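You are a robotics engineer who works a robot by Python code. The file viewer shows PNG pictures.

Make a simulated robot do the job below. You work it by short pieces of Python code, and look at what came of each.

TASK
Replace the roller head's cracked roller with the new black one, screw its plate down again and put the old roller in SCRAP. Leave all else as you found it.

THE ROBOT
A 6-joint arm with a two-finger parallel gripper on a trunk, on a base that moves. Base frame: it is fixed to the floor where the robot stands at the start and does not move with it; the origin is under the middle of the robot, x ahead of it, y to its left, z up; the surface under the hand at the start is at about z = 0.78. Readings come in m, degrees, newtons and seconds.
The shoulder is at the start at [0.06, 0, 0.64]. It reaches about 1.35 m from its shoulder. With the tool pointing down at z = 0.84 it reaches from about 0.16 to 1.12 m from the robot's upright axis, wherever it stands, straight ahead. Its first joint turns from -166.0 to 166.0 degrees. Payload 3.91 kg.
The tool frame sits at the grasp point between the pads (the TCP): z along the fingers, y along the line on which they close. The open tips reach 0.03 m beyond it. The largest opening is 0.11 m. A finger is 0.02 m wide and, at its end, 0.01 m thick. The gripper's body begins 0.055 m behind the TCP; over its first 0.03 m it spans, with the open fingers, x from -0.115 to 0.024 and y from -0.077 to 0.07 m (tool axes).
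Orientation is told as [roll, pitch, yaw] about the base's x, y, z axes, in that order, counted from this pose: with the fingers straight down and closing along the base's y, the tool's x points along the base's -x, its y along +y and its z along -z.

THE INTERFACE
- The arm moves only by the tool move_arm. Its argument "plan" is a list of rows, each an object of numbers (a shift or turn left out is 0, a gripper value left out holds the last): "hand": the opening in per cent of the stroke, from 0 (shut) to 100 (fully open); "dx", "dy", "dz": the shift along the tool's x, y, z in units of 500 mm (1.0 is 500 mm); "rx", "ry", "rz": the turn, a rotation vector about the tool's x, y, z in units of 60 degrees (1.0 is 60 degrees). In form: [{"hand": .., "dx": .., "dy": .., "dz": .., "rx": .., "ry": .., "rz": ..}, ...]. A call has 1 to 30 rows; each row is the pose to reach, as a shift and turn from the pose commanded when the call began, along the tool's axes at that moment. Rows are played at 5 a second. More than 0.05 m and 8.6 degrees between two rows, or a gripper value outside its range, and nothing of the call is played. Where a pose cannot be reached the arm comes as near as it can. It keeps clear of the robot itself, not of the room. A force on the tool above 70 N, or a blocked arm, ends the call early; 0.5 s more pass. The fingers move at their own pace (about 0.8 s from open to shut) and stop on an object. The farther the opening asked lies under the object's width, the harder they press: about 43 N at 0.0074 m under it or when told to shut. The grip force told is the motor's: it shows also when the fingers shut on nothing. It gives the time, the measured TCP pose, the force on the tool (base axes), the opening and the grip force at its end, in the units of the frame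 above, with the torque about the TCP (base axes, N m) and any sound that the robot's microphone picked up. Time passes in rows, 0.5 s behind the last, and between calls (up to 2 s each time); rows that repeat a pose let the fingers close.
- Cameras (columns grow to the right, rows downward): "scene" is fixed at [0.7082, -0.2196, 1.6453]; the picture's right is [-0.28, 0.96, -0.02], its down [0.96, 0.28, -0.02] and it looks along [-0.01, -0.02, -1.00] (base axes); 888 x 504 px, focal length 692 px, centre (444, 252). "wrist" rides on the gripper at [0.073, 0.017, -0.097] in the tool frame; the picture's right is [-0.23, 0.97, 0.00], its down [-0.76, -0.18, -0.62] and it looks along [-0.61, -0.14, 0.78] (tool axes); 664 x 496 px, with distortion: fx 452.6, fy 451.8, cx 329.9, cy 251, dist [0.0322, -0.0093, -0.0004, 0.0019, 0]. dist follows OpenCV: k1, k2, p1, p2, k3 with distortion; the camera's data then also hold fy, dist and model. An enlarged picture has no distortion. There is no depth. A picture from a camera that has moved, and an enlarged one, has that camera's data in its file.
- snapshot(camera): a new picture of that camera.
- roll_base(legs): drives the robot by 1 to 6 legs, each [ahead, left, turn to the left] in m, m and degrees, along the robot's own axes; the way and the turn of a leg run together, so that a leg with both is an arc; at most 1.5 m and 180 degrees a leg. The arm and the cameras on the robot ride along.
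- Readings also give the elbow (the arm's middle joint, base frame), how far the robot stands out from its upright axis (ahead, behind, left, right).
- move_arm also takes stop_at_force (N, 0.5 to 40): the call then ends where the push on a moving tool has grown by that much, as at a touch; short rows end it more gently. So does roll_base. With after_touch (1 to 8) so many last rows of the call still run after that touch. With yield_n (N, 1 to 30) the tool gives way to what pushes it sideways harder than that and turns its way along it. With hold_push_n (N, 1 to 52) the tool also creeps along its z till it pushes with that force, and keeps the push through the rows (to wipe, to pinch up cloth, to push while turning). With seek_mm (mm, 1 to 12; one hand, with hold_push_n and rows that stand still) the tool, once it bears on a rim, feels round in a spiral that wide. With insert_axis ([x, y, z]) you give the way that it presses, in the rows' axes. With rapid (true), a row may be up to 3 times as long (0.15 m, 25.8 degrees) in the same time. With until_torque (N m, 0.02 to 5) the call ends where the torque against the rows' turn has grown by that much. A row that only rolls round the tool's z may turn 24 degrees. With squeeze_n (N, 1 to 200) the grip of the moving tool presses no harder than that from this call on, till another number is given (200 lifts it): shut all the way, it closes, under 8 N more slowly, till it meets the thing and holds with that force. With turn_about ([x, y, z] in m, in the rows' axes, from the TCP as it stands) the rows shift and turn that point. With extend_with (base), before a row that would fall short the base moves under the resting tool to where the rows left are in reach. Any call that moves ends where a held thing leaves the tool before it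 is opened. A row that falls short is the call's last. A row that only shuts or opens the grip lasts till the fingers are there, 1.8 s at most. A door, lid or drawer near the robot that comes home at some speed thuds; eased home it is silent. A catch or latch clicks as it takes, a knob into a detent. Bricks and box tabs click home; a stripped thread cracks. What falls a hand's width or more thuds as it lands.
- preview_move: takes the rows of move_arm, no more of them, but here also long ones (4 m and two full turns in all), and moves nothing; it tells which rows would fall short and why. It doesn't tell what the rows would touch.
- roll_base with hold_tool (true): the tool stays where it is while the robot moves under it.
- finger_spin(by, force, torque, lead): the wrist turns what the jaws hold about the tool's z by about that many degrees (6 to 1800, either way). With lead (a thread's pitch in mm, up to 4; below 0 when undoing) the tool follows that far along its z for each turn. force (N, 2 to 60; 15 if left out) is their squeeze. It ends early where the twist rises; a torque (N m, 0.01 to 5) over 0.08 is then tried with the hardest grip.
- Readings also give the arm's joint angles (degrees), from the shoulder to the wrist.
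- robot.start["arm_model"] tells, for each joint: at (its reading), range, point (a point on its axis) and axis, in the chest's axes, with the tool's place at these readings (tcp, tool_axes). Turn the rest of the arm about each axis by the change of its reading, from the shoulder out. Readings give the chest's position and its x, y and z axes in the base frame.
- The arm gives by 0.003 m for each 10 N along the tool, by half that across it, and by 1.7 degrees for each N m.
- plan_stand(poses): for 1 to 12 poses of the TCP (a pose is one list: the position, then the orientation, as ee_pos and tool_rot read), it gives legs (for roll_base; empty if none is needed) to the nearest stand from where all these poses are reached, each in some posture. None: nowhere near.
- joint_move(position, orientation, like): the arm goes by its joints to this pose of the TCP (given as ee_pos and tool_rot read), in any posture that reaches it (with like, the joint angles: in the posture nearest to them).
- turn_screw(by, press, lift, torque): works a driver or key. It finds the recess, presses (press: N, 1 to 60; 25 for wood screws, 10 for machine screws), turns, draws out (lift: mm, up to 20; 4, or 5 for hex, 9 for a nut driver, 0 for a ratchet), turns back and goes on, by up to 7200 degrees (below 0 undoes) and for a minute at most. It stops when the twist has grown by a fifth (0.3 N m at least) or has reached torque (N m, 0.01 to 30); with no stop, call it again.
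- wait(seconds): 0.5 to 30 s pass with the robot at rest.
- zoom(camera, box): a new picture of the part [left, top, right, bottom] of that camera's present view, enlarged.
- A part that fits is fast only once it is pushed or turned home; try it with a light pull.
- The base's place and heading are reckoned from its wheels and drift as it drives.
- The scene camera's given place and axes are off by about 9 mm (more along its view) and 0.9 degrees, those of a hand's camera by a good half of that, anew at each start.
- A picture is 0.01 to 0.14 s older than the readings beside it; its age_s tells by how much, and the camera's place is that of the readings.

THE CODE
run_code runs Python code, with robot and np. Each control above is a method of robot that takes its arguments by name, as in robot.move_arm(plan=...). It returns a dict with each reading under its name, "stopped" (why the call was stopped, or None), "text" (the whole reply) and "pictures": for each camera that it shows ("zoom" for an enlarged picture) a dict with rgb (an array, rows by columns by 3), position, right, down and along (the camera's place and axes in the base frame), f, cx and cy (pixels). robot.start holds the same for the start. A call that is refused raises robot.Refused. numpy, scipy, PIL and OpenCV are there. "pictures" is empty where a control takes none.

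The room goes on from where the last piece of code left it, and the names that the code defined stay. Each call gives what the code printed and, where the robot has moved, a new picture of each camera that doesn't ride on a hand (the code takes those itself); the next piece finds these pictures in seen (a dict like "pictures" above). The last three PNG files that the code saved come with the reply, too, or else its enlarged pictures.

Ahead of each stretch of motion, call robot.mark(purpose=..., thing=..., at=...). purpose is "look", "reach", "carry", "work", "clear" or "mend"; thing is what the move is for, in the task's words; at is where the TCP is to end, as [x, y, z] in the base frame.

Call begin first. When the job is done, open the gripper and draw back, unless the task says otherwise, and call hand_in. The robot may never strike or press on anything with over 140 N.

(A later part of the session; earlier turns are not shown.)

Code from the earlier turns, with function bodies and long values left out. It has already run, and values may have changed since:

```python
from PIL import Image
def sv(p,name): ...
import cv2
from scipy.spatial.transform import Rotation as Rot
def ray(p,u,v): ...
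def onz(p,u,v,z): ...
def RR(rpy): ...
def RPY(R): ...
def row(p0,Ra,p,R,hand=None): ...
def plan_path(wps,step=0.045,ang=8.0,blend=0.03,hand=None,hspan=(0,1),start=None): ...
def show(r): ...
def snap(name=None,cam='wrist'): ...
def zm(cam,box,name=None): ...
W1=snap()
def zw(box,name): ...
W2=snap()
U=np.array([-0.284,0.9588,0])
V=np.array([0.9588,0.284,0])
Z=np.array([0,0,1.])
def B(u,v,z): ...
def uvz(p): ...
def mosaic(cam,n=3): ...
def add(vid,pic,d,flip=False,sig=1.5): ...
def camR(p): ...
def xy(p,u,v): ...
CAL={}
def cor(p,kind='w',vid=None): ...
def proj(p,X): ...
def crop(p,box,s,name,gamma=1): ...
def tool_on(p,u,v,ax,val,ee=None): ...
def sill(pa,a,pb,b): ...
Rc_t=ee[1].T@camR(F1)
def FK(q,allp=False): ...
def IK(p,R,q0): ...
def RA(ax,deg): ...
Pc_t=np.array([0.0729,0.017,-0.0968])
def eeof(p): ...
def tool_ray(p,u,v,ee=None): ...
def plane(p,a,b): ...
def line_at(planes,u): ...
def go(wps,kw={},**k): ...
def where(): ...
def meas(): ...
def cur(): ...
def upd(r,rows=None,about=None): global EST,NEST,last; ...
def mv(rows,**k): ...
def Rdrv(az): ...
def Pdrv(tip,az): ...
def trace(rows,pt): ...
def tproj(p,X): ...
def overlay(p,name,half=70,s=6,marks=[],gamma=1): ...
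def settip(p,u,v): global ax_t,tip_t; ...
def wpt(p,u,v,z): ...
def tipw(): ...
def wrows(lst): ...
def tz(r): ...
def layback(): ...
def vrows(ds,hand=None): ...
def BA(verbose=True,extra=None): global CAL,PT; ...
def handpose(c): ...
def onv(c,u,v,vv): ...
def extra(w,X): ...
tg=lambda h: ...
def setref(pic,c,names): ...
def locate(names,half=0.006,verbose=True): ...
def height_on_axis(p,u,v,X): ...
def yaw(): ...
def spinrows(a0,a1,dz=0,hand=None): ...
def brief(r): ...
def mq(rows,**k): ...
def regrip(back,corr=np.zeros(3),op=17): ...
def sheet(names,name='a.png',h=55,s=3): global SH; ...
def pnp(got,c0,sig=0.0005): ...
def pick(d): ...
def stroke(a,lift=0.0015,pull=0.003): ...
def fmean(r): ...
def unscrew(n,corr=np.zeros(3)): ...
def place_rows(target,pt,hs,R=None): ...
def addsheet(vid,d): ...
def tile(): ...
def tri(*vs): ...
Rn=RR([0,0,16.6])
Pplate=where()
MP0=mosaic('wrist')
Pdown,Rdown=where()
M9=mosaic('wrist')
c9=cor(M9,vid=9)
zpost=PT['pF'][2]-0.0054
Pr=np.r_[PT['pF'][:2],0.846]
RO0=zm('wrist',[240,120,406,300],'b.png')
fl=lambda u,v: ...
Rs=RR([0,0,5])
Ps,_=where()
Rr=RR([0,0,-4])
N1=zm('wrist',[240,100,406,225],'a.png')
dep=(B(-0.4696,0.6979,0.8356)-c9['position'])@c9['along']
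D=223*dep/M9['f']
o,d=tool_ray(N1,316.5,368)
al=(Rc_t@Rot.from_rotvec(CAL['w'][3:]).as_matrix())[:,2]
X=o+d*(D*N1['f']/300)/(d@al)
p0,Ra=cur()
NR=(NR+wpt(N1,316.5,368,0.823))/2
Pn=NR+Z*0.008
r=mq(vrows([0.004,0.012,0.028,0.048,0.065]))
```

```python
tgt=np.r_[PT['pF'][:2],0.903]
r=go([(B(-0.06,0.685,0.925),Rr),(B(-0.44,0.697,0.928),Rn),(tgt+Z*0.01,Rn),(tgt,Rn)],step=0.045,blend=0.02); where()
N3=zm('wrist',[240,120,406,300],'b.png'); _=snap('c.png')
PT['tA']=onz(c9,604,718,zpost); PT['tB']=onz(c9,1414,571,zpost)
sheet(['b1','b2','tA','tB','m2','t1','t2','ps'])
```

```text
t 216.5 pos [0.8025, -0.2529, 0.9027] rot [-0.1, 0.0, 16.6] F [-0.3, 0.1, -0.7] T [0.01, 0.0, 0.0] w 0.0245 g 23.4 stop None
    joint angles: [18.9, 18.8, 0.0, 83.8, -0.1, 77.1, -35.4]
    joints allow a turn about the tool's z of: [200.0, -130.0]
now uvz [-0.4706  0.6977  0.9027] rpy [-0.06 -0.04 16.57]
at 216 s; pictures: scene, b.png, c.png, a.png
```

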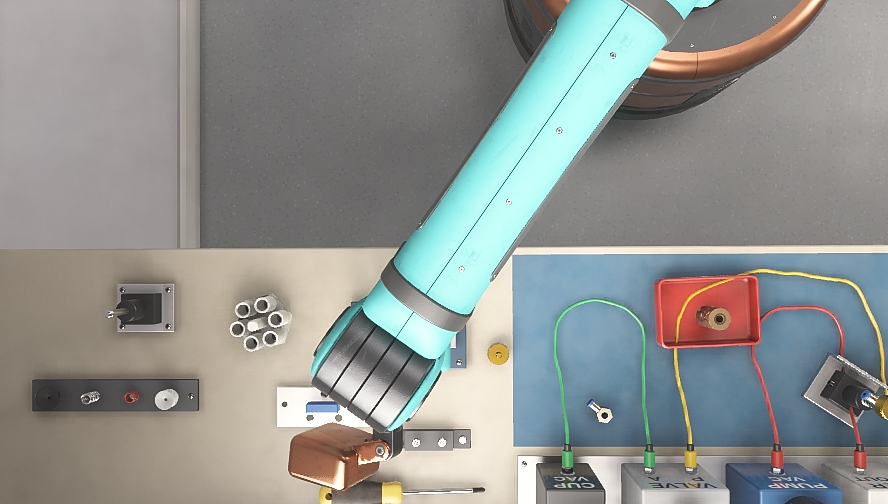

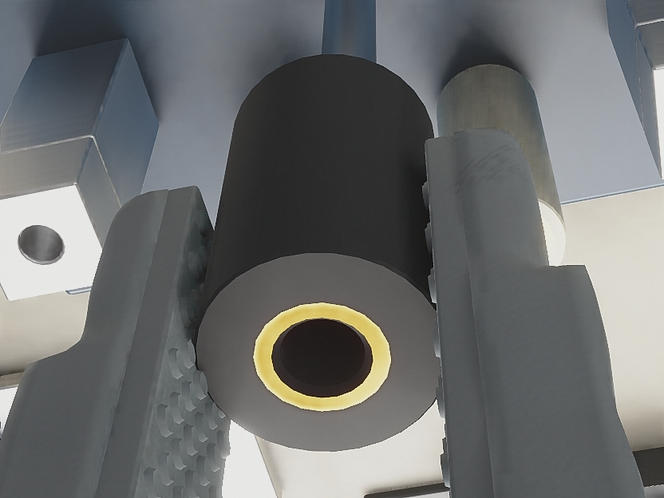

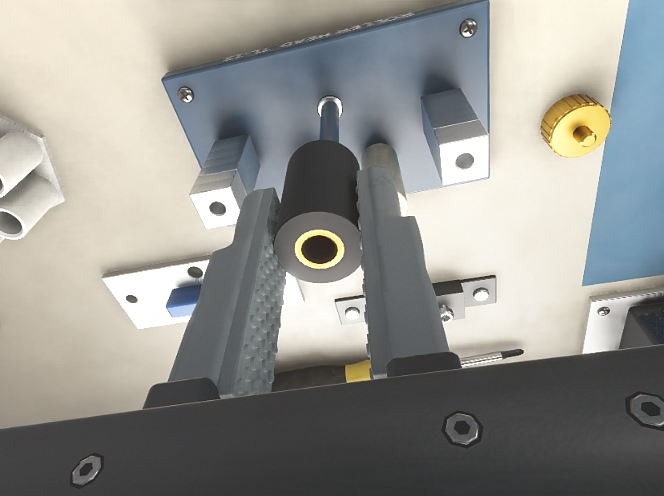

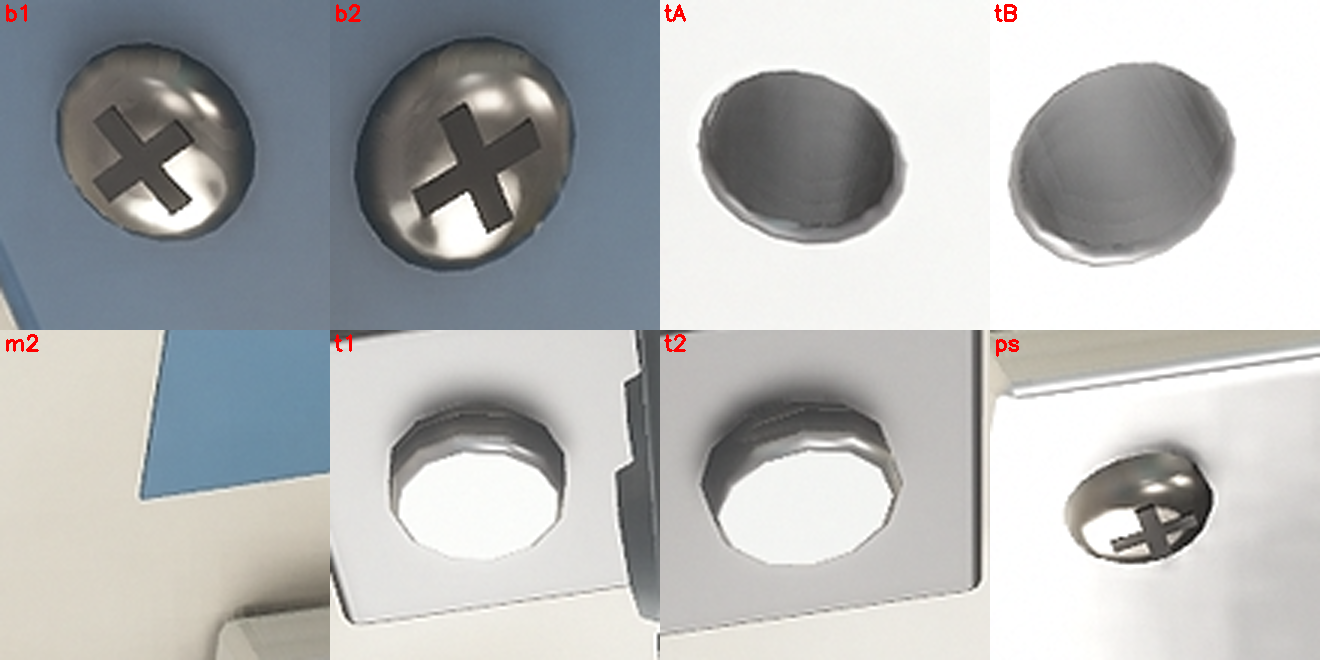

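```python
EST=pick(dict(b1=(143,160),b2=(476,167),tA=(803,156),tB=(1122,164),m2=(141,499),t1=(478,505),t2=(805,508))); NEST=10
top=tool_on(N3,322,356.5,2,0.0076); bot=tool_on(N3,333,54,2,0.0076+0.0445); print(top,bot,'old',tool_on(RO0,323.5,333,2,0.0105),tool_on(RO0,334,40,2,0.0105+0.0445))
rb=np.array([top[0]+0.0002,top[1],0.0526])
robot.mark(purpose='work',thing='new black roller',at=list(np.r_[PT['pF'][:2],0.843]))
r=mq(place_rows(PT['pF'],rb,[0.004,0.002,0.0005,-0.001,-0.0025,-0.004,-0.007,-0.011,-0.016,-0.021,-0.026,-0.031,-0.036,-0.041,-0.046,-0.05,-0.052,-0.054,-0.056,-0.058],R=Rn),stop_at_force=4); where()
N4=zm('wrist',[240,120,406,300],'a.png')
```

```text
[('b1', [0.9, 0.2]), ('b2', [-1.3, 0.3]), ('tA', [-1.3, 1.4]), ('tB', [1.8, -0.6]), ('m2', [0.7, 1.8]), ('t1', [-0.4, -1.8]), ('t2', [-0.4, -1.8])]
located [-0.4712  0.698   0.9024] [-0.07  0.03 16.62]  est was [-0.4706  0.6977  0.9027] [-0.06 -0.04 16.57]
[-0.0005 -0.0005  0.0076] [0.0122 0.0027 0.0521] old [ 0.0003 -0.0002  0.0105] [0.0127 0.0029 0.055 ]
t 218.7 [-0.4677  0.6969  0.8942] [-0.1, 0.0, 16.6] F [-0.1, -0.2, 0.4] T [-0.04, 0.0, 0.02] w 0.0245 g 23.2 j7 -35.2 stopped in row 9: the force on the tool changed by as much as was asked; the commanded pose now lies on the row's line, as far along as the tool got []
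now uvz [-0.4679  0.6971  0.894 ] rpy [-0.08 -0.01 16.54]
at 219 s; pictures: scene, a.png
```

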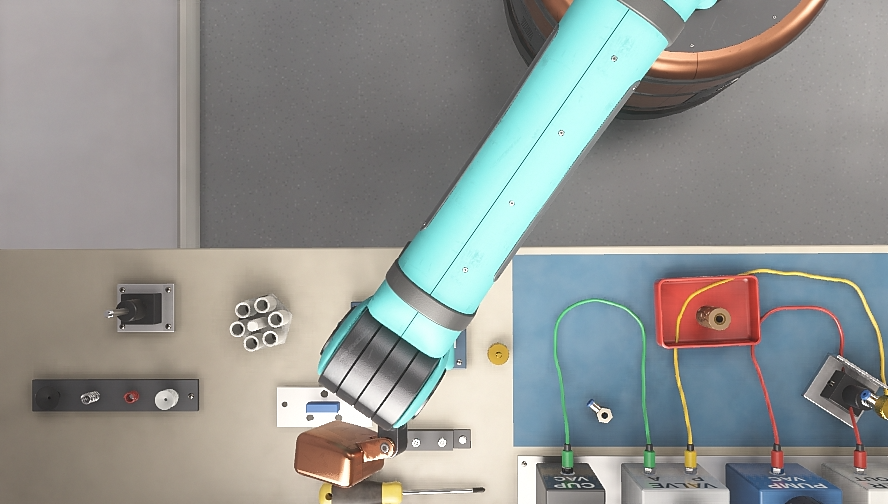

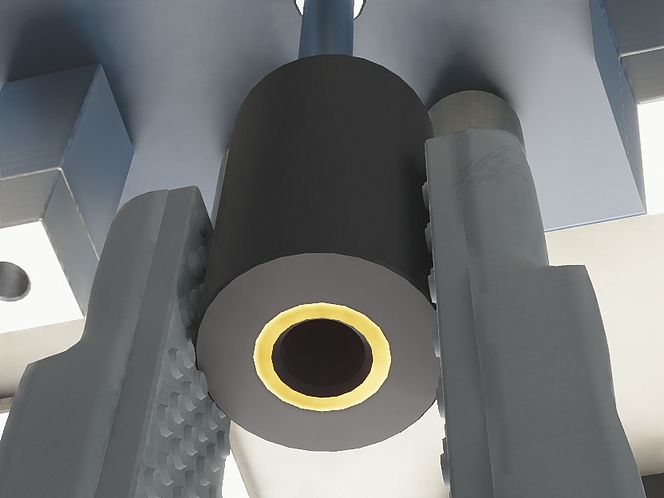

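```python
setref(M9,c9,['tA','tB'])
EST=locate(['b1','b2','m2','t1','t2','tB']); NEST=10
d=PT['pF']-(EST[0]+EST[1]@rb); print(uvz(d)); assert np.linalg.norm(d[:2])<0.003
dl=np.r_[d[:2],0]*0.85
r=mq(vrows([dl,dl-Z*0.0005]+[dl-Z*k for k in (0.0015,0.003,0.005,0.008,0.012,0.016,0.02,0.024,0.028,0.032,0.036,0.04,0.044,0.047,0.049,0.0505,0.052,0.0535,0.055)]),stop_at_force=4); where()
N4=zm('wrist',[240,120,406,300],'a.png')
```

```text
[('b1', 0.97, [0.2, 0.9]), ('b2', 0.95, [0.2, -0.2]), ('m2', 0.98, [0.7, 0.1]), ('t1', 0.89, [-0.5, 0.4]), ('t2', 0.92, [-1.3, -0.6]), ('tB', 0.99, [0.2, -0.5])]
located [-0.4675  0.6977  0.8943] [-0.14 -0.05 16.56] sd [0.0002 0.0002 0.0002]  est was [-0.4679  0.6971  0.894 ]
[-0.0014 -0.0001  0.0025]
t 220.3 [-0.4686  0.6962  0.8935] [-0.1, 0.0, 16.6] F [0.5, 0.2, -0.8] T [-0.05, -0.04, 0.01] w 0.0245 g 23.7 j7 -35.3 stopped in row 6: the force on the tool changed by as much as was asked; the commanded pose now lies on the row's line, as far along as the tool got []
now uvz [-0.4682  0.6964  0.8938] rpy [-0.1  -0.04 16.56]
at 220 s; pictures: scene, a.png
```

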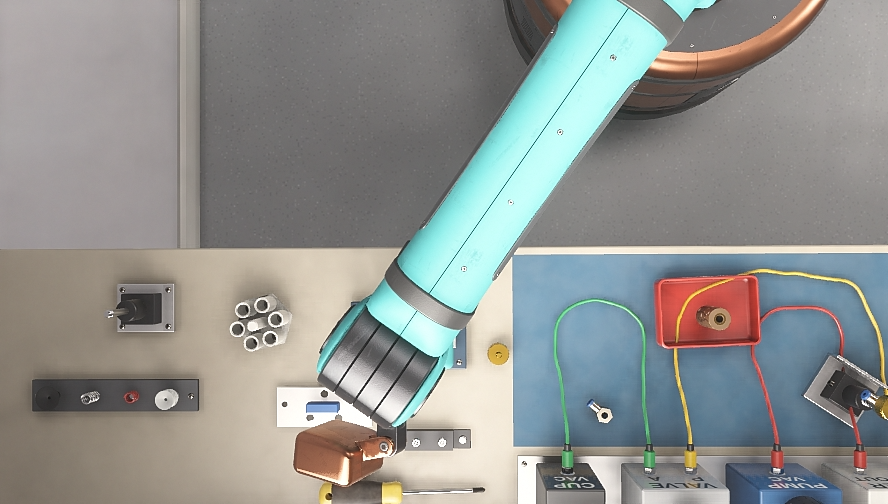

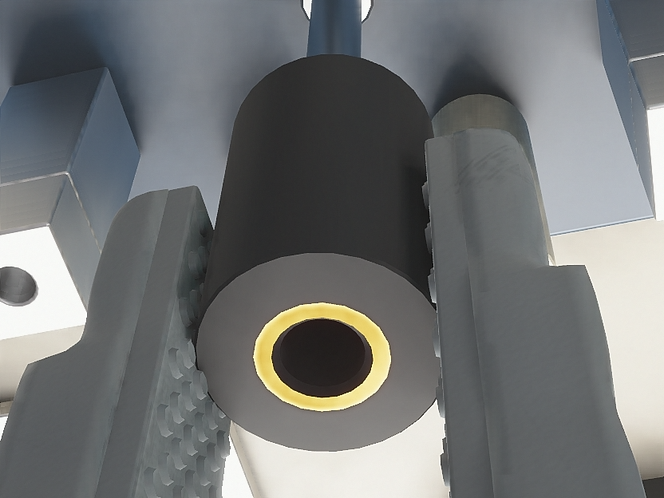

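```python
EST=locate(['b1','b2','m2','t1','t2','tB']); NEST=10
d=PT['pF']-(EST[0]+EST[1]@rb); print(uvz(d))
im=N4['rgb'].copy(); im=cv2.resize(im,None,fx=2,fy=2,interpolation=cv2.INTER_CUBIC)
def circ(im,p,c,r,col):
    for t in np.radians(np.arange(0,360,10)):
        q=tproj(p,np.array(c)+r*np.array([np.cos(t),np.sin(t),0])); cv2.circle(im,tuple(int(round(v*2+.5)) for v in q),1,col,-1)
circ(im,N4,top,0.013,(255,0,0)); circ(im,N4,[rb[0],rb[1],0.052],0.013,(0,255,0))
im2=cv2.resize(RO0['rgb'],None,fx=2,fy=2,interpolation=cv2.INTER_CUBIC)
circ(im2,RO0,[0.0003,-0.0002,0.0105],0.013,(255,0,0)); circ(im2,RO0,[0.0003,-0.0002,0.055],0.013,(0,255,0))
Image.fromarray(np.hstack([im[:950,350:950],im2[:950,350:950]])).save('a.png')
```

```text
[('b1', 0.97, [0.5, 0.9]), ('b2', 0.97, [-0.0, -0.4]), ('m2', 0.98, [0.9, 0.4]), ('t1', 0.88, [-0.9, 0.5]), ('t2', 0.91, [-1.4, -1.2]), ('tB', 0.99, [0.3, -0.2])]
located [-0.4686  0.6971  0.8935] [-0.17 -0.11 16.55] sd [0.0002 0.0002 0.0002]  est was [-0.4682  0.6964  0.8938]
[-0.0003  0.0004  0.0033]
at 220 s; pictures: a.png
```

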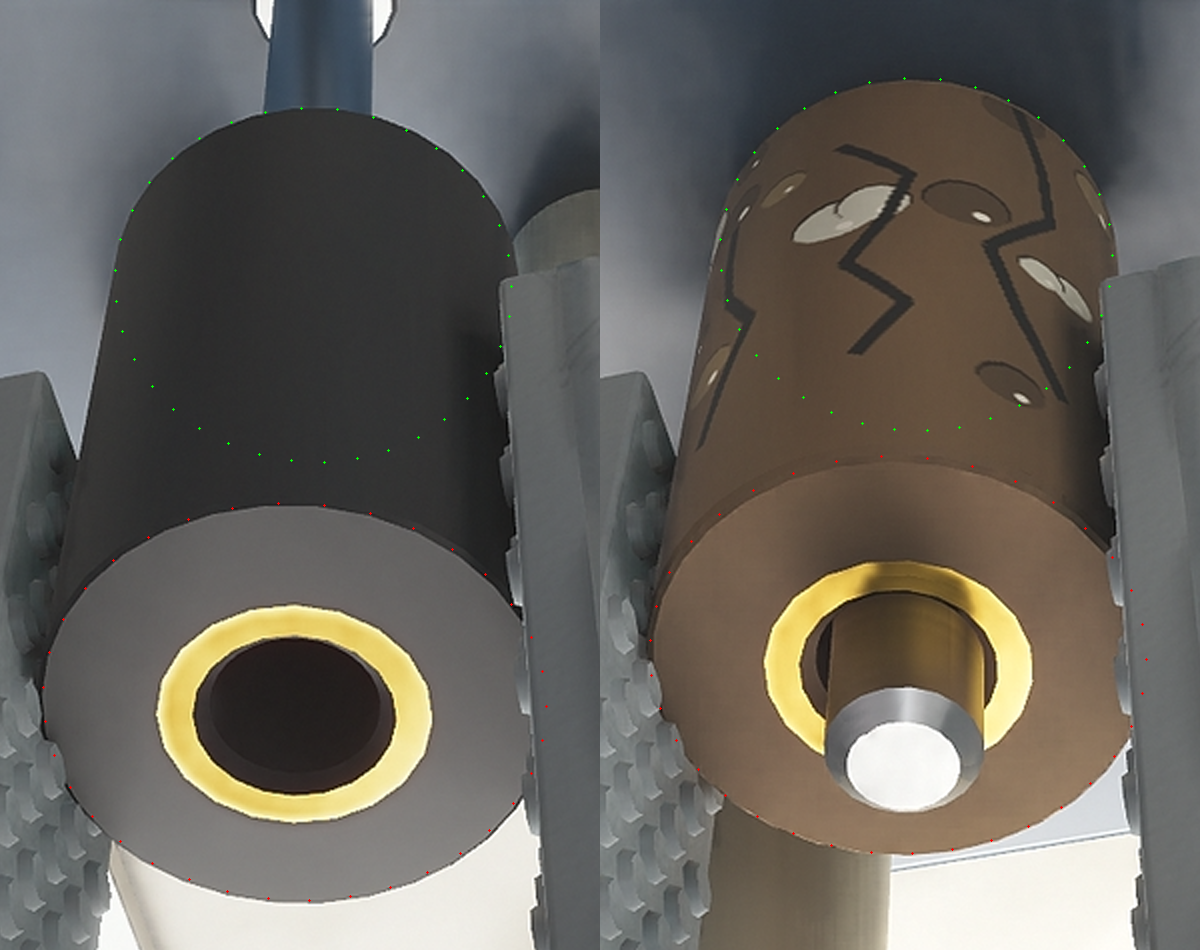

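```python
r=mq(vrows([np.r_[d[:2],0]]))
r=mv([dict(dx=0)]*5,hold_push_n=7,seek_mm=1.5); where()
N4=zm('wrist',[240,120,406,300],'a.png')
```

```text
t 220.8 [-0.4687  0.6965  0.8933] [-0.1, 0.0, 16.6] F [0.4, -0.5, 1.1] T [-0.02, 0.01, 0.0] w 0.0245 g 23.7 j7 -35.3 None []
t 228.9 pos [0.8024, -0.2529, 0.8413] rot [0.2, -0.3, 16.6] F [1.5, 1.9, -0.1] T [0.04, -0.02, 0.0] w 0.0245 g 23.2 stop stopped in row 5: it sank and bears again, or is held from two sides; the commanded pose is now the measured one
    mean force: [0.43, 0.1, 2.13]
    joint angles: [18.9, 19.9, 0.0, 88.7, 0.5, 71.1, -35.6]
    joints allow a turn about the tool's z of: [200.0, -130.0]
    the tool went since the first touch: [0.0008, -0.0008, -0.0502]
    stopped in row 5: it sank and bears again, or is held from two sides; the commanded pose is now the measured one
now uvz [-0.4697  0.6975  0.842 ] rpy [ 0.24 -0.34 16.58]
at 229 s; pictures: scene, a.png
```

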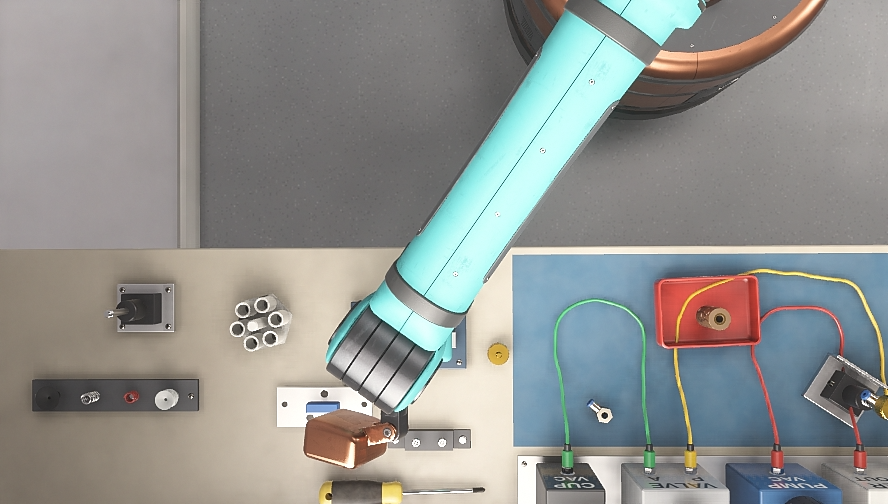

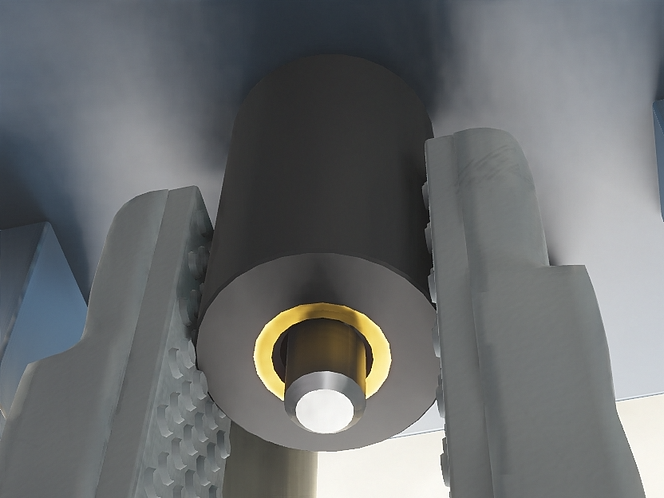

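```python
p0,Ra=cur()
robot.mark(purpose='clear',thing='new black roller',at=list(p0+Z*0.05))
r=mq([dict(hand=34)])
robot.mark(purpose='reach',thing='plate',at=list(Pdown))
r=go([(p0+Z*0.052,Rn),(B(-0.555,0.785,0.895),Rn),(Pdown+Z*0.045,Rn),(Pdown+Z*0.018,Rn)],step=0.035,blend=0.012,hand=48,hspan=(0.3,0.7)); where()
MP2=mosaic('wrist'); crop(MP2,[300,0,1650,850],1,'a.png')
```

```text
t 229.5 [-0.4706  0.6979  0.8408] [0.3, -0.4, 16.6] F [0.51, 0.3, -0.06] T [0.0, -0.02, -0.03] w 0.0375 g 0.0 j7 -35.6 None []
t 231.8 pos [0.93, -0.3242, 0.8331] rot [0.0, 0.0, 16.6] F [-0.1, 0.0, 0.0] T [-0.01, 0.0, 0.03] w 0.0527 g 0.0 stop None
    joint angles: [20.5, 34.7, 0.0, 66.0, 0.0, 79.0, -37.1]
    joints allow a turn about the tool's z of: [210.0, -130.0]
now uvz [-0.5749  0.7992  0.8333] rpy [-0.02  0.01 16.57]
at 232 s; pictures: scene, a.png
```

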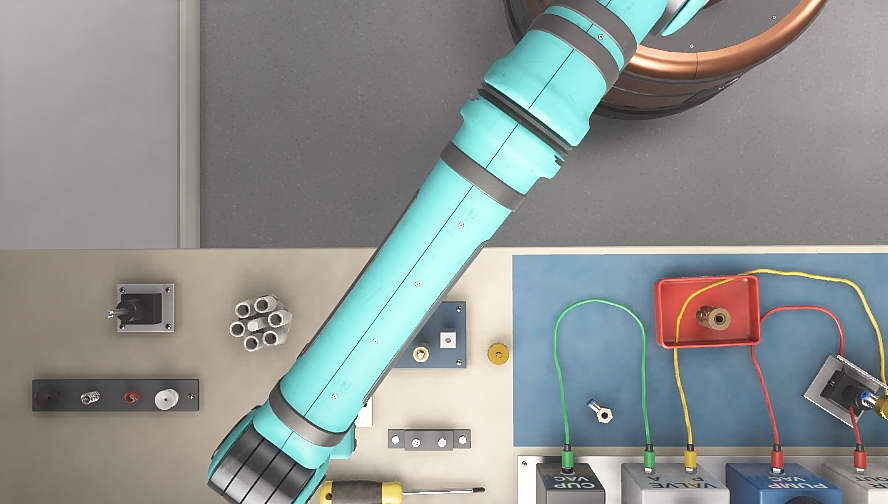

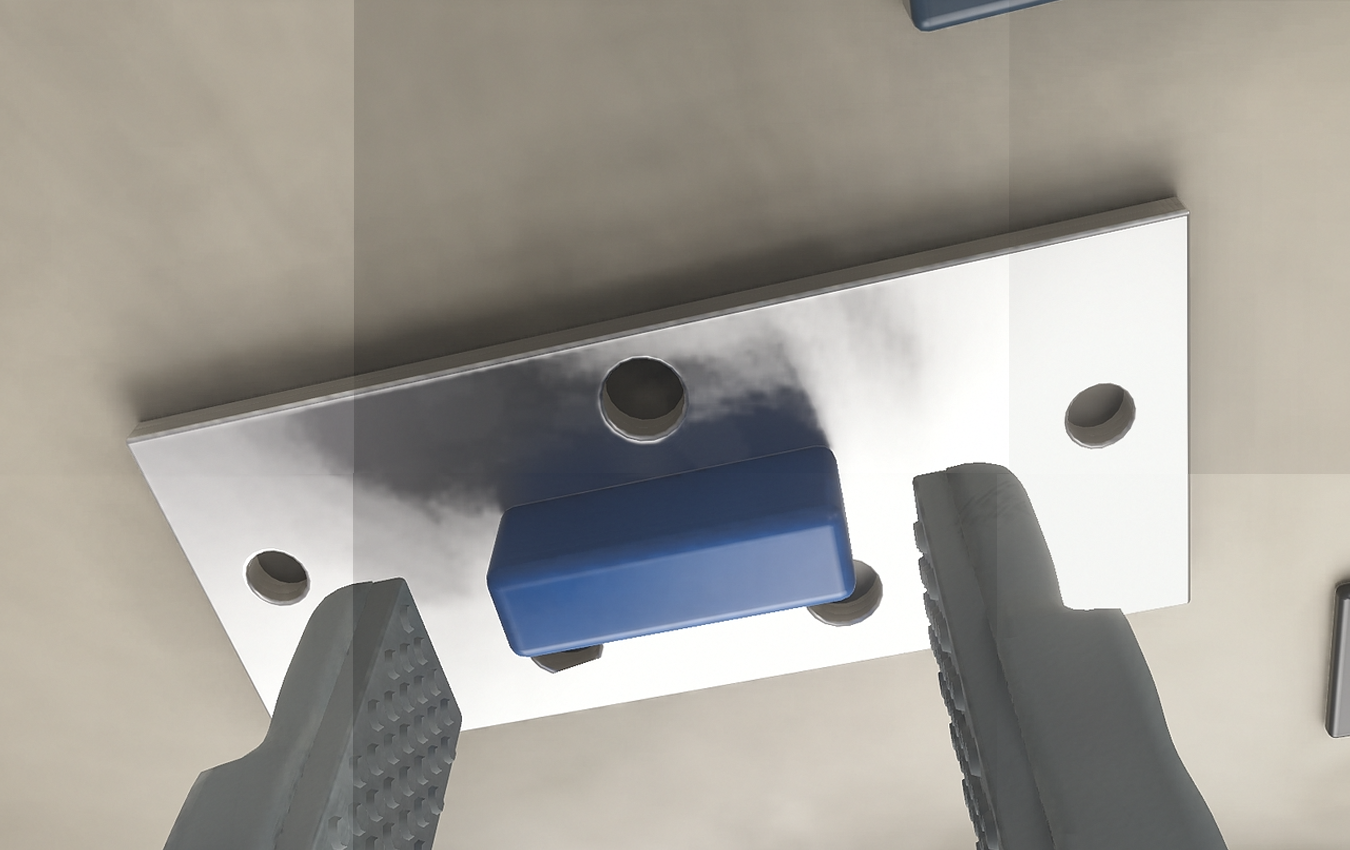

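```python
r=go([(Pdown,Rdown)],step=0.02)
r=mq([dict(hand=0)],squeeze_n=30); assert r['gripper_width']>0.03
robot.mark(purpose='carry',thing='plate',at=list(Pplate[0]))
Rp=Pplate[1]
r=go([(Pdown+Z*0.04,Rp),(B(-0.555,0.79,0.895),Rp),(B(-0.475,0.72,0.906),Rp),(Pplate[0]+Z*0.02,Rp),(Pplate[0]+Z*0.010,Rp)],step=0.035,blend=0.015); where()
MP3=mosaic('wrist'); crop(MP3,[300,0,1650,850],1,'a.png')
```

```text
t 232.9 pos [0.9308, -0.3241, 0.815] rot [0.0, 0.0, 16.6] F [-0.8, 0.3, 0.4] T [0.01, -0.02, -0.01] w 0.0527 g 0.0 stop None
    joint angles: [20.5, 35.1, 0.0, 67.4, 0.0, 77.2, -37.0]
    joints allow a turn about the tool's z of: [210.0, -130.0]
t 233.8 [-0.575   0.8007  0.8153] [0.1, 0.1, 16.5] F [0.25, -0.24, 2.29] T [0.18, 0.06, -0.01] w 0.0396 g 28.3 j7 -37.1 None []
t 235.9 pos [0.8137, -0.246, 0.8886] rot [-0.2, 0.0, 16.6] F [-0.5, 0.0, -0.8] T [0.02, 0.01, 0.03] w 0.0396 g 28.0 stop None
    joint angles: [18.1, 19.9, 0.0, 83.7, -0.1, 76.1, -34.7]
    joints allow a turn about the tool's z of: [200.0, -130.0]
now uvz [-0.4674  0.7106  0.8879] rpy [-0.17  0.01 16.57]
at 236 s; pictures: scene, a.png
```

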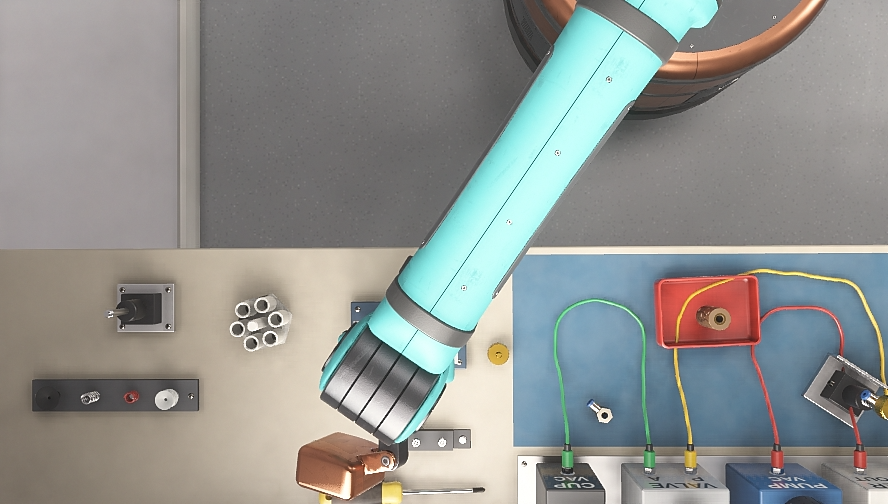

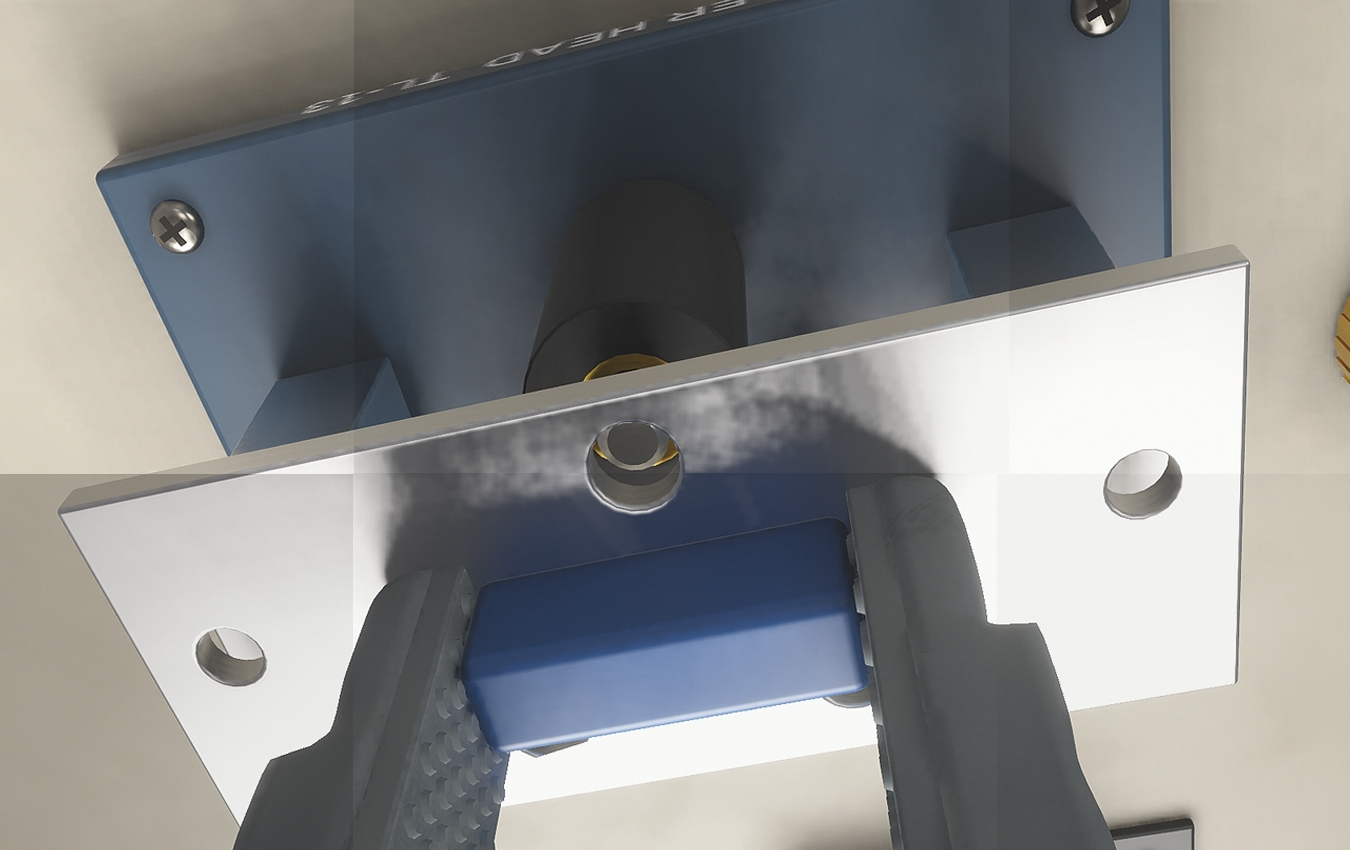

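```python
def G_(p,d,ox=300): return [(n,xy(p,u+ox,v)) for n,(u,v) in d.items()]
def camof(pose,p):
    Rt=Rc_t@Rot.from_rotvec(CAL['w'][3:]).as_matrix(); ot=Pc_t+Rc_t@CAL['w'][:3]
    c={k:v for k,v in p.items() if k!='rgb'}; c['position']=pose[0]+pose[1]@ot; c['right'],c['down'],c['along']=(pose[1]@Rt).T; return c
h0=pnp(G_(MP0,dict(b1=(147,245),b2=(1136,17),pF=(633,481),c1=(69,519),c2=(1249,280),c3=(1236,693))),cor(MP0),0.001)
c0=camof(h0,MP0)
pl0=dict(q1=(69,519),q2=(1249,280),q3=(1236,693),qA=(237.5,662),qB=(1142.5,496),qF=(638,476))
for n,(u,v) in pl0.items(): PT[n]=onz(c0,u+300,v,PT['c2'][2]); print(n,uvz(PT[n]))
fx0=dict(f1=(147,245,PT['b1'][2]),f2=(1136,17,PT['b1'][2]),f3=(375,381,0.788),f4=(967,253,0.788),f5=(1102,226,0.788),fF=(633,481,PT['pF'][2]))
for n,(u,v,z) in fx0.items(): PT[n]=onz(c0,u+300,v,z); print(n,uvz(PT[n]))
print(uvz(PT['tA']),uvz(PT['tB']))
EST=pnp(G_(MP3,dict(f1=(173,230),f2=(1103,10),f3=(387,357),f4=(946,234),f5=(1071,205),fF=(633,440))),cor(MP3),0.001); NEST=10
want=pnp(G_(MP3,dict(q1=(60,513),q2=(1249,264),q3=(1238,683),qA=(230,656),qB=(1142.5,484),qF=(634.5,466))),c0,0.0007)
print(uvz(want[0]-EST[0]))
```

```text
[('b1', [1.0, 0.2]), ('b2', [1.3, -2.7]), ('pF', [3.0, -2.2]), ('c1', [-1.3, 2.1]), ('c2', [-2.0, 0.7]), ('c3', [-1.6, 1.7])]
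located [-0.4691  0.7131  0.8754] [-0.08  0.29 16.88]  est was [-0.4674  0.7106  0.8879] [-0.17  0.01 16.57]
q1 [-0.529   0.6901  0.8442]
q2 [-0.4093  0.6901  0.8442]
q3 [-0.4093  0.7382  0.8442]
qA [-0.5193  0.7107  0.8442]
qB [-0.4193  0.7106  0.8442]
qF [-0.4694  0.6977  0.8442]
f1 [-0.5331  0.6778  0.7912]
f2 [-0.4067  0.6779  0.7912]
f3 [-0.5116  0.7028  0.788 ]
f4 [-0.4283  0.7024  0.788 ]
f5 [-0.4108  0.7026  0.788 ]
fF [-0.47    0.6982  0.8442]
[-0.52    0.7113  0.8388] [-0.4193  0.711   0.8388]
[('f1', [0.5, -0.8]), ('f2', [-1.4, -0.9]), ('f3', [0.7, 0.3]), ('f4', [0.1, -1.1]), ('f5', [1.5, 0.9]), ('fF', [-0.9, 1.5])]
located [-0.468   0.7113  0.8881] [-0.04  0.05 16.62]  est was [-0.4674  0.7106  0.8879] [-0.17  0.01 16.57]
[('q1', [-0.2, -1.0]), ('q2', [0.5, 0.4]), ('q3', [-0.4, 0.3]), ('qA', [1.0, 0.2]), ('qB', [0.2, 0.1]), ('qF', [-1.0, -0.0])]
located [-0.4692  0.7145  0.8749] [ 0.06  0.26 16.69]  est was [-0.468   0.7113  0.8881] [-0.04  0.05 16.62]
[-0.0011  0.0031 -0.0133]
at 236 s; pictures: none, as the robot has not moved
```

```python
Pw=want[0]-U*0.0003+V*0.0001
r=mq(place_rows(Pw,np.zeros(3),[0.011,0.008,0.0065],R=want[1]))
MP4=mosaic('wrist'); crop(MP4,[300,0,1650,850],1,'a.png')
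for hgt in (0.0065,):
    cw=camof((Pw+Z*hgt,want[1]),MP4)
    for n in ('f1','f2','f3','f4','f5','fF'): print(n,proj(cw,PT[n])-[300,0])
```

```text
t 236.9 [-0.4693  0.7144  0.8798] [-0.2, 0.0, 16.6] F [0.1, 0.6, -0.5] T [0.0, 0.02, 0.01] w 0.0396 g 27.9 j7 -34.6 None []
f1 [156.8283 220.7213]
f2 [1123.3062   -8.9611]
f3 [380.0958 355.1305]
f4 [959.8203 225.5495]
f5 [1091.8333  198.2138]
fF [634.0719 441.337 ]
at 237 s; pictures: scene, a.png
```

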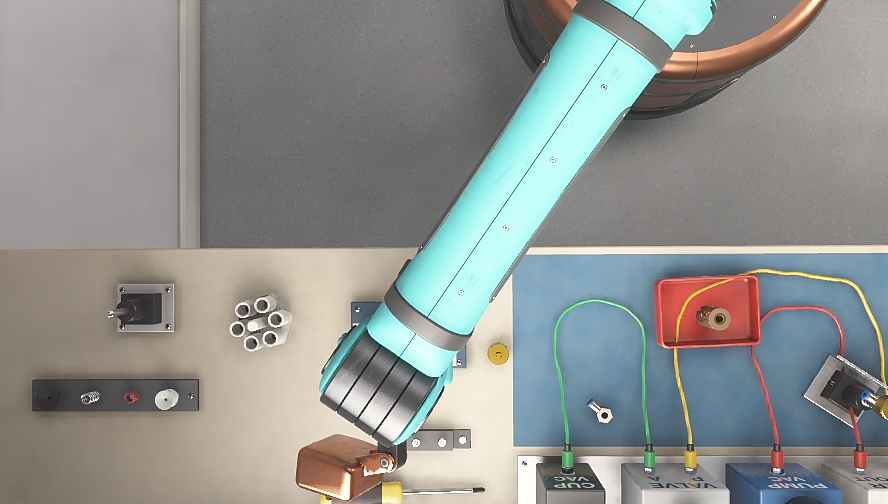

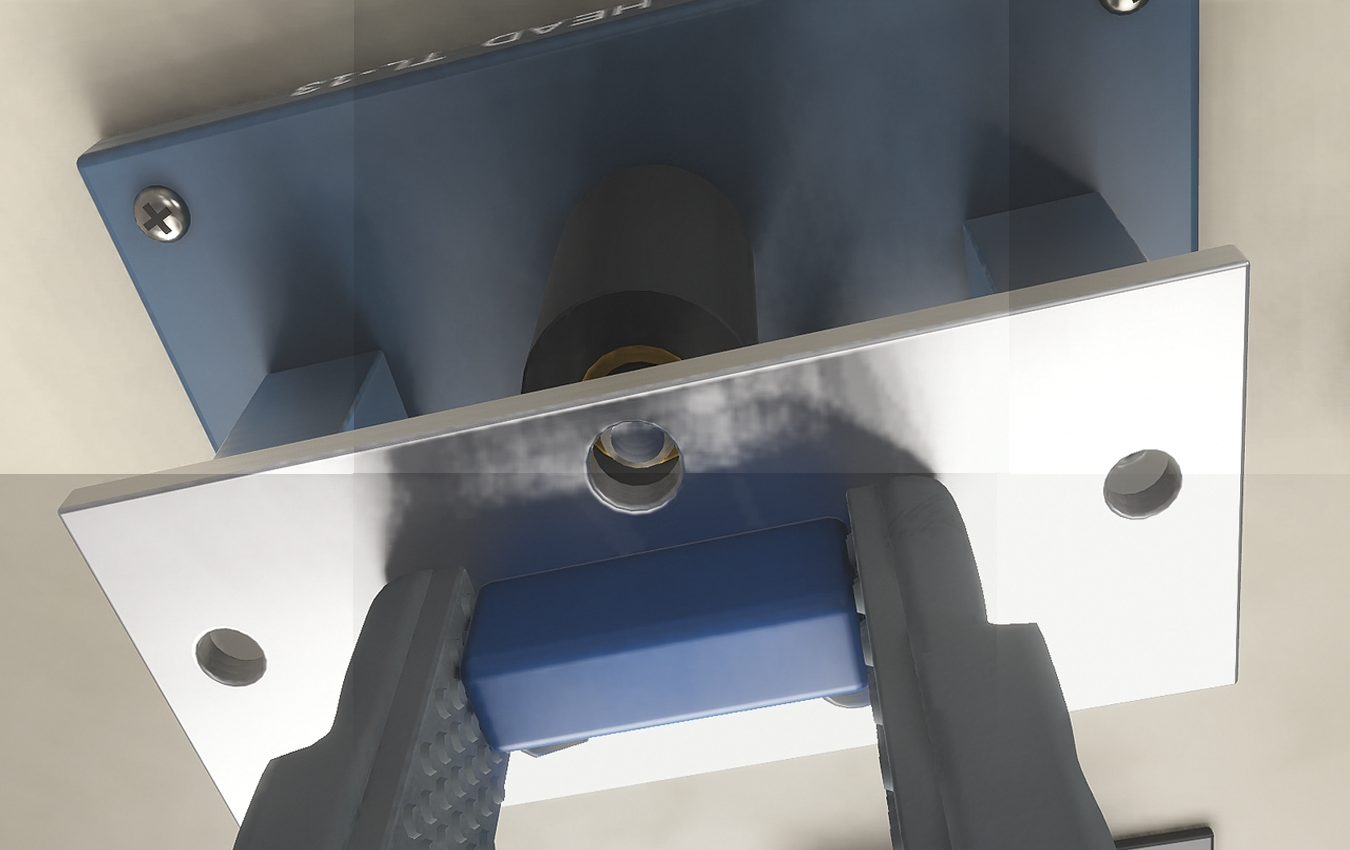

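```python
EST=pnp(G_(MP4,dict(f1=(157,217),f3=(382,351),f4=(964,220),f5=(1096,192),fF=(637,441))),cor(MP4),0.001); NEST=10
d=PT['fF']-(EST[0]+EST[1]@(want[1].T@(PT['qF']-want[0]))); print(uvz(d))
dl=np.r_[d[:2],0]; assert np.linalg.norm(dl)<0.0012
robot.mark(purpose='work',thing='plate',at=list(Pw))
r=mq(vrows([dl-Z*k for k in (0.0003,0.001,0.002,0.003,0.004,0.005,0.006,0.007,0.008,0.009,0.01)]),stop_at_force=6); where()
MP5=mosaic('wrist'); crop(MP5,[300,0,1650,850],1,'a.png')
```

```text
[('f1', [0.2, 0.3]), ('f3', [-0.2, 0.3]), ('f4', [-0.2, -0.1]), ('f5', [0.4, 0.1]), ('fF', [-0.2, -0.4])]
located [-0.4698  0.7145  0.8811] [-0.09 -0.2  16.53]  est was [-0.4695  0.7146  0.8812] [ 0.02  0.19 16.66]
[ 0.      0.0002 -0.0061]
t 238.6 [-0.4702  0.7153  0.8785] [-0.2, 0.1, 16.6] F [-1.1, 0.4, -0.6] T [-0.01, 0.06, 0.02] w 0.0396 g 27.9 j7 -34.7 stopped in row 6: the force on the tool changed by as much as was asked; the commanded pose now lies on the row's line, as far along as the tool got []
now uvz [-0.4701  0.7153  0.8794] rpy [-0.13  0.06 16.63]
at 239 s; pictures: scene, a.png
```

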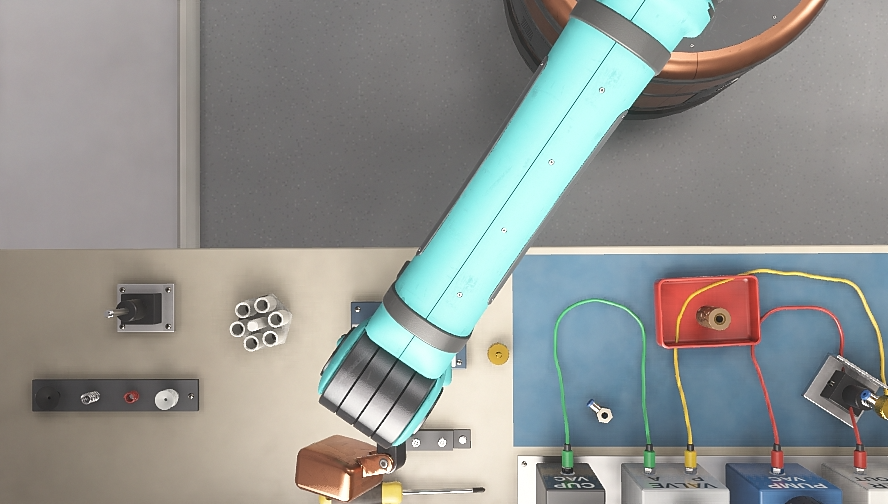

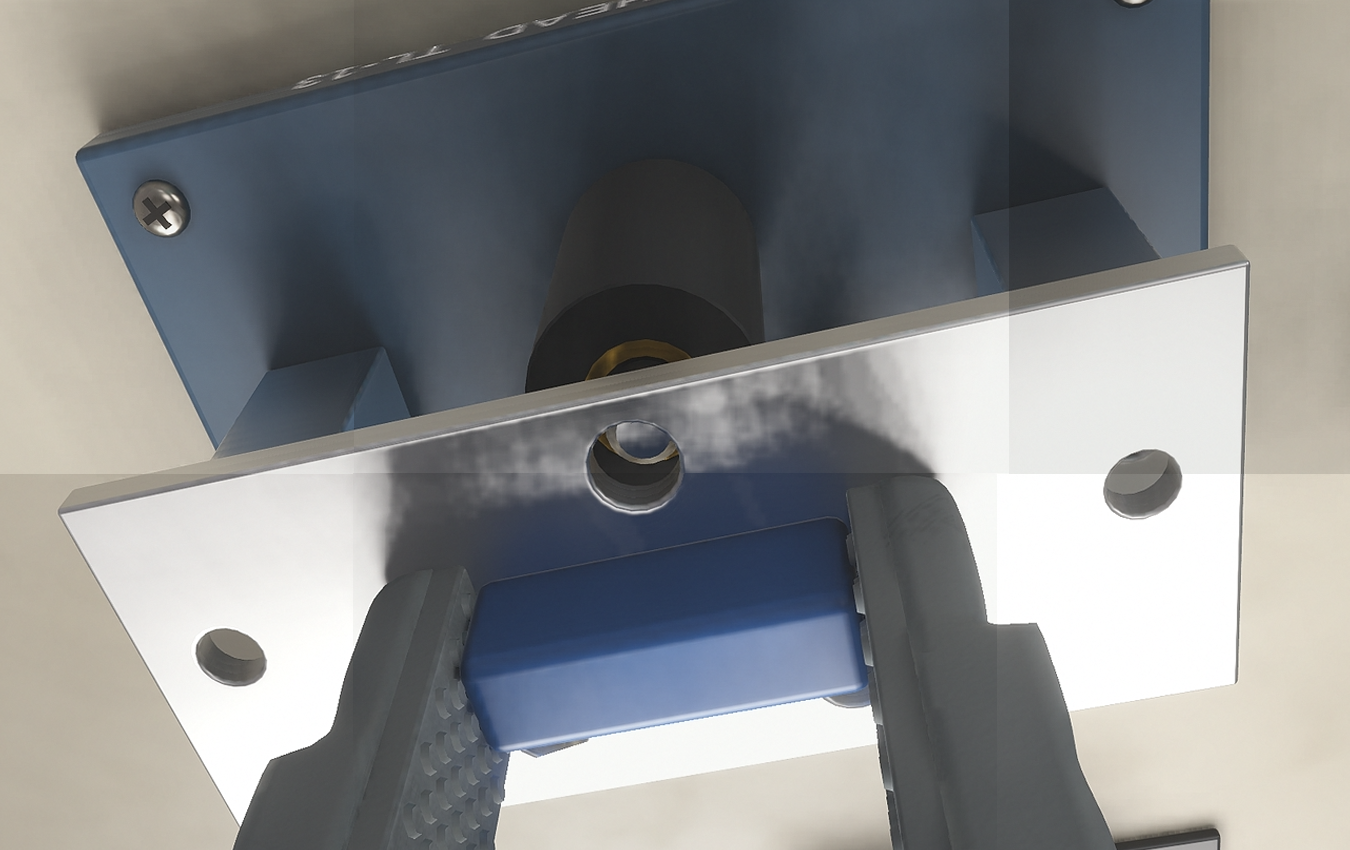

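```python
EST=pnp(G_(MP5,dict(f1=(156,213),f3=(385,348),f4=(972,216),f5=(1105,188),fF=(642,438))),cor(MP5),0.001); NEST=10
d=PT['fF']-(EST[0]+EST[1]@(want[1].T@(PT['qF']-want[0]))); print(uvz(d))
dl=np.r_[d[:2],0]+U*0.0002-V*0.0002; assert np.linalg.norm(dl)<0.002
r=mq(vrows([dl]))
r=mv([dict(dx=0)]*5,hold_push_n=7,seek_mm=1.5); where()
MP6=mosaic('wrist'); crop(MP6,[300,0,1650,850],1,'a.png')
```

```text
[('f1', [0.8, -0.3]), ('f3', [-1.1, 0.6]), ('f4', [-0.4, 0.4]), ('f5', [0.5, 0.4]), ('fF', [0.2, -0.8])]
located [-0.4707  0.7156  0.8795] [-0.08 -0.04 16.6 ]  est was [-0.4701  0.7153  0.8794] [-0.13  0.06 16.63]
[ 0.0009 -0.0008 -0.0046]
t 239.1 [-0.4683  0.7142  0.8786] [-0.2, 0.0, 16.6] F [-1.6, 0.1, 0.5] T [-0.04, -0.01, 0.0] w 0.0396 g 28.2 j7 -34.6 None []
t 256.8 pos [0.8172, -0.249, 0.8761] rot [0.4, -0.7, 17.0] F [-0.6, -0.2, 2.3] T [-0.2, 0.0, -0.01] w 0.0396 g 27.6 stop None
    mean force: [0.41, 1.13, 4.75]
    joint angles: [18.3, 20.5, 0.0, 84.3, 0.8, 74.8, -35.6]
    joints allow a turn about the tool's z of: [200.0, -130.0]
    the tool went since the first touch: [-0.0003, -0.0006, 0.0004]
now uvz [-0.4707  0.7135  0.8761] rpy [ 0.42 -0.7  16.97]
at 257 s; pictures: scene, a.png
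```

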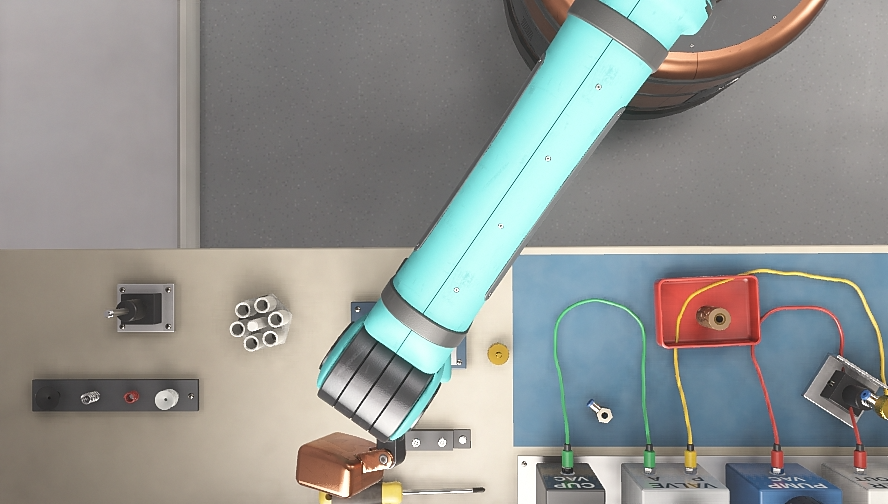

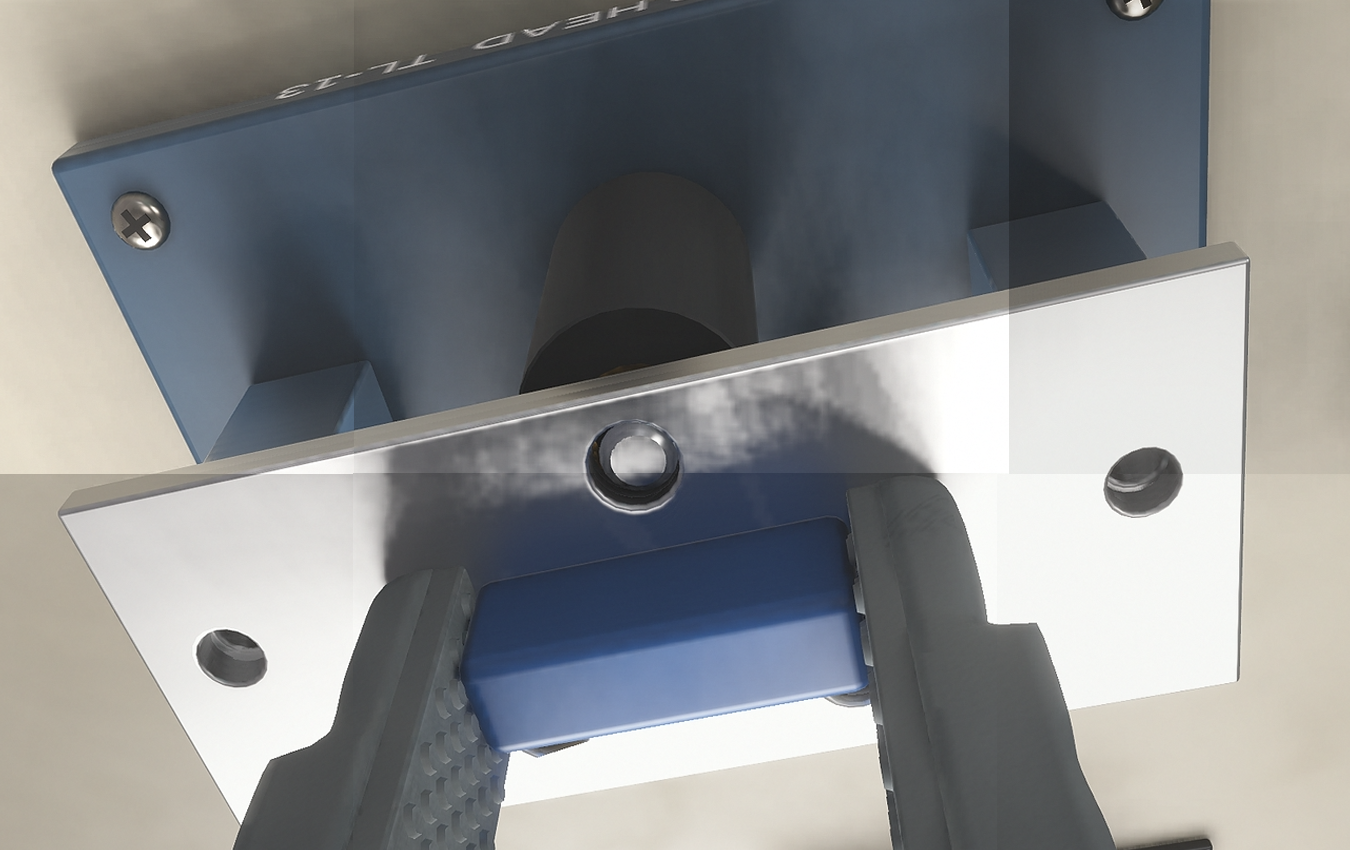

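```python
EST=pnp(G_(MP6,dict(f1=(135,225),f3=(368,361),f4=(968,229),f5=(1104,201),fF=(637.5,462))),cor(MP6),0.001); NEST=10
want=pnp(G_(MP6,dict(q1=(60,514),q2=(1249,261),q3=(1239,680),qA=(231,657.5),qB=(1143,482),qF=(634,465))),c0,0.0007)
d=PT['fF']-(EST[0]+EST[1]@(want[1].T@(PT['qF']-want[0]))); print(uvz(d))
Pw=want[0]-U*0.0002+V*0.0001
r=mq(place_rows(Pw,np.zeros(3),[0.0003,0],R=want[1]))
r=mq([dict(hand=47)])
MP7=mosaic('wrist'); crop(MP7,[300,0,1650,850],1,'a.png')
```

```text
[('f1', [0.3, -0.8]), ('f3', [0.4, 0.5]), ('f4', [-0.1, -0.1]), ('f5', [-0.0, -0.0]), ('fF', [-0.4, 0.3])]
located [-0.4704  0.7147  0.8752] [ 0.5  -0.71 16.92]  est was [-0.4707  0.7135  0.8761] [ 0.42 -0.7  16.97]
[('q1', [-0.1, -0.9]), ('q2', [0.3, 0.5]), ('q3', [-0.3, 1.0]), ('qA', [0.4, -0.7]), ('qB', [0.1, -0.2]), ('qF', [-0.5, 0.3])]
located [-0.4693  0.7146  0.8749] [ 0.13  0.23 16.53]  est was [-0.4704  0.7147  0.8752] [ 0.5  -0.71 16.92]
[ 0.0004 -0.0002 -0.0001]
t 257.6 [-0.468   0.7143  0.8745] [0.0, -0.1, 16.3] F [4.6, -1.9, 0.9] T [-0.15, -0.18, 0.23] w 0.0396 g 27.9 j7 -34.5 None []
t 259.1 [-0.4682  0.7142  0.8745] [0.1, 0.0, 16.4] F [-0.22, 0.3, 0.28] T [-0.04, -0.01, 0.01] w 0.0523 g 0.0 j7 -34.6 None []
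at 259 s; pictures: scene, a.png
```

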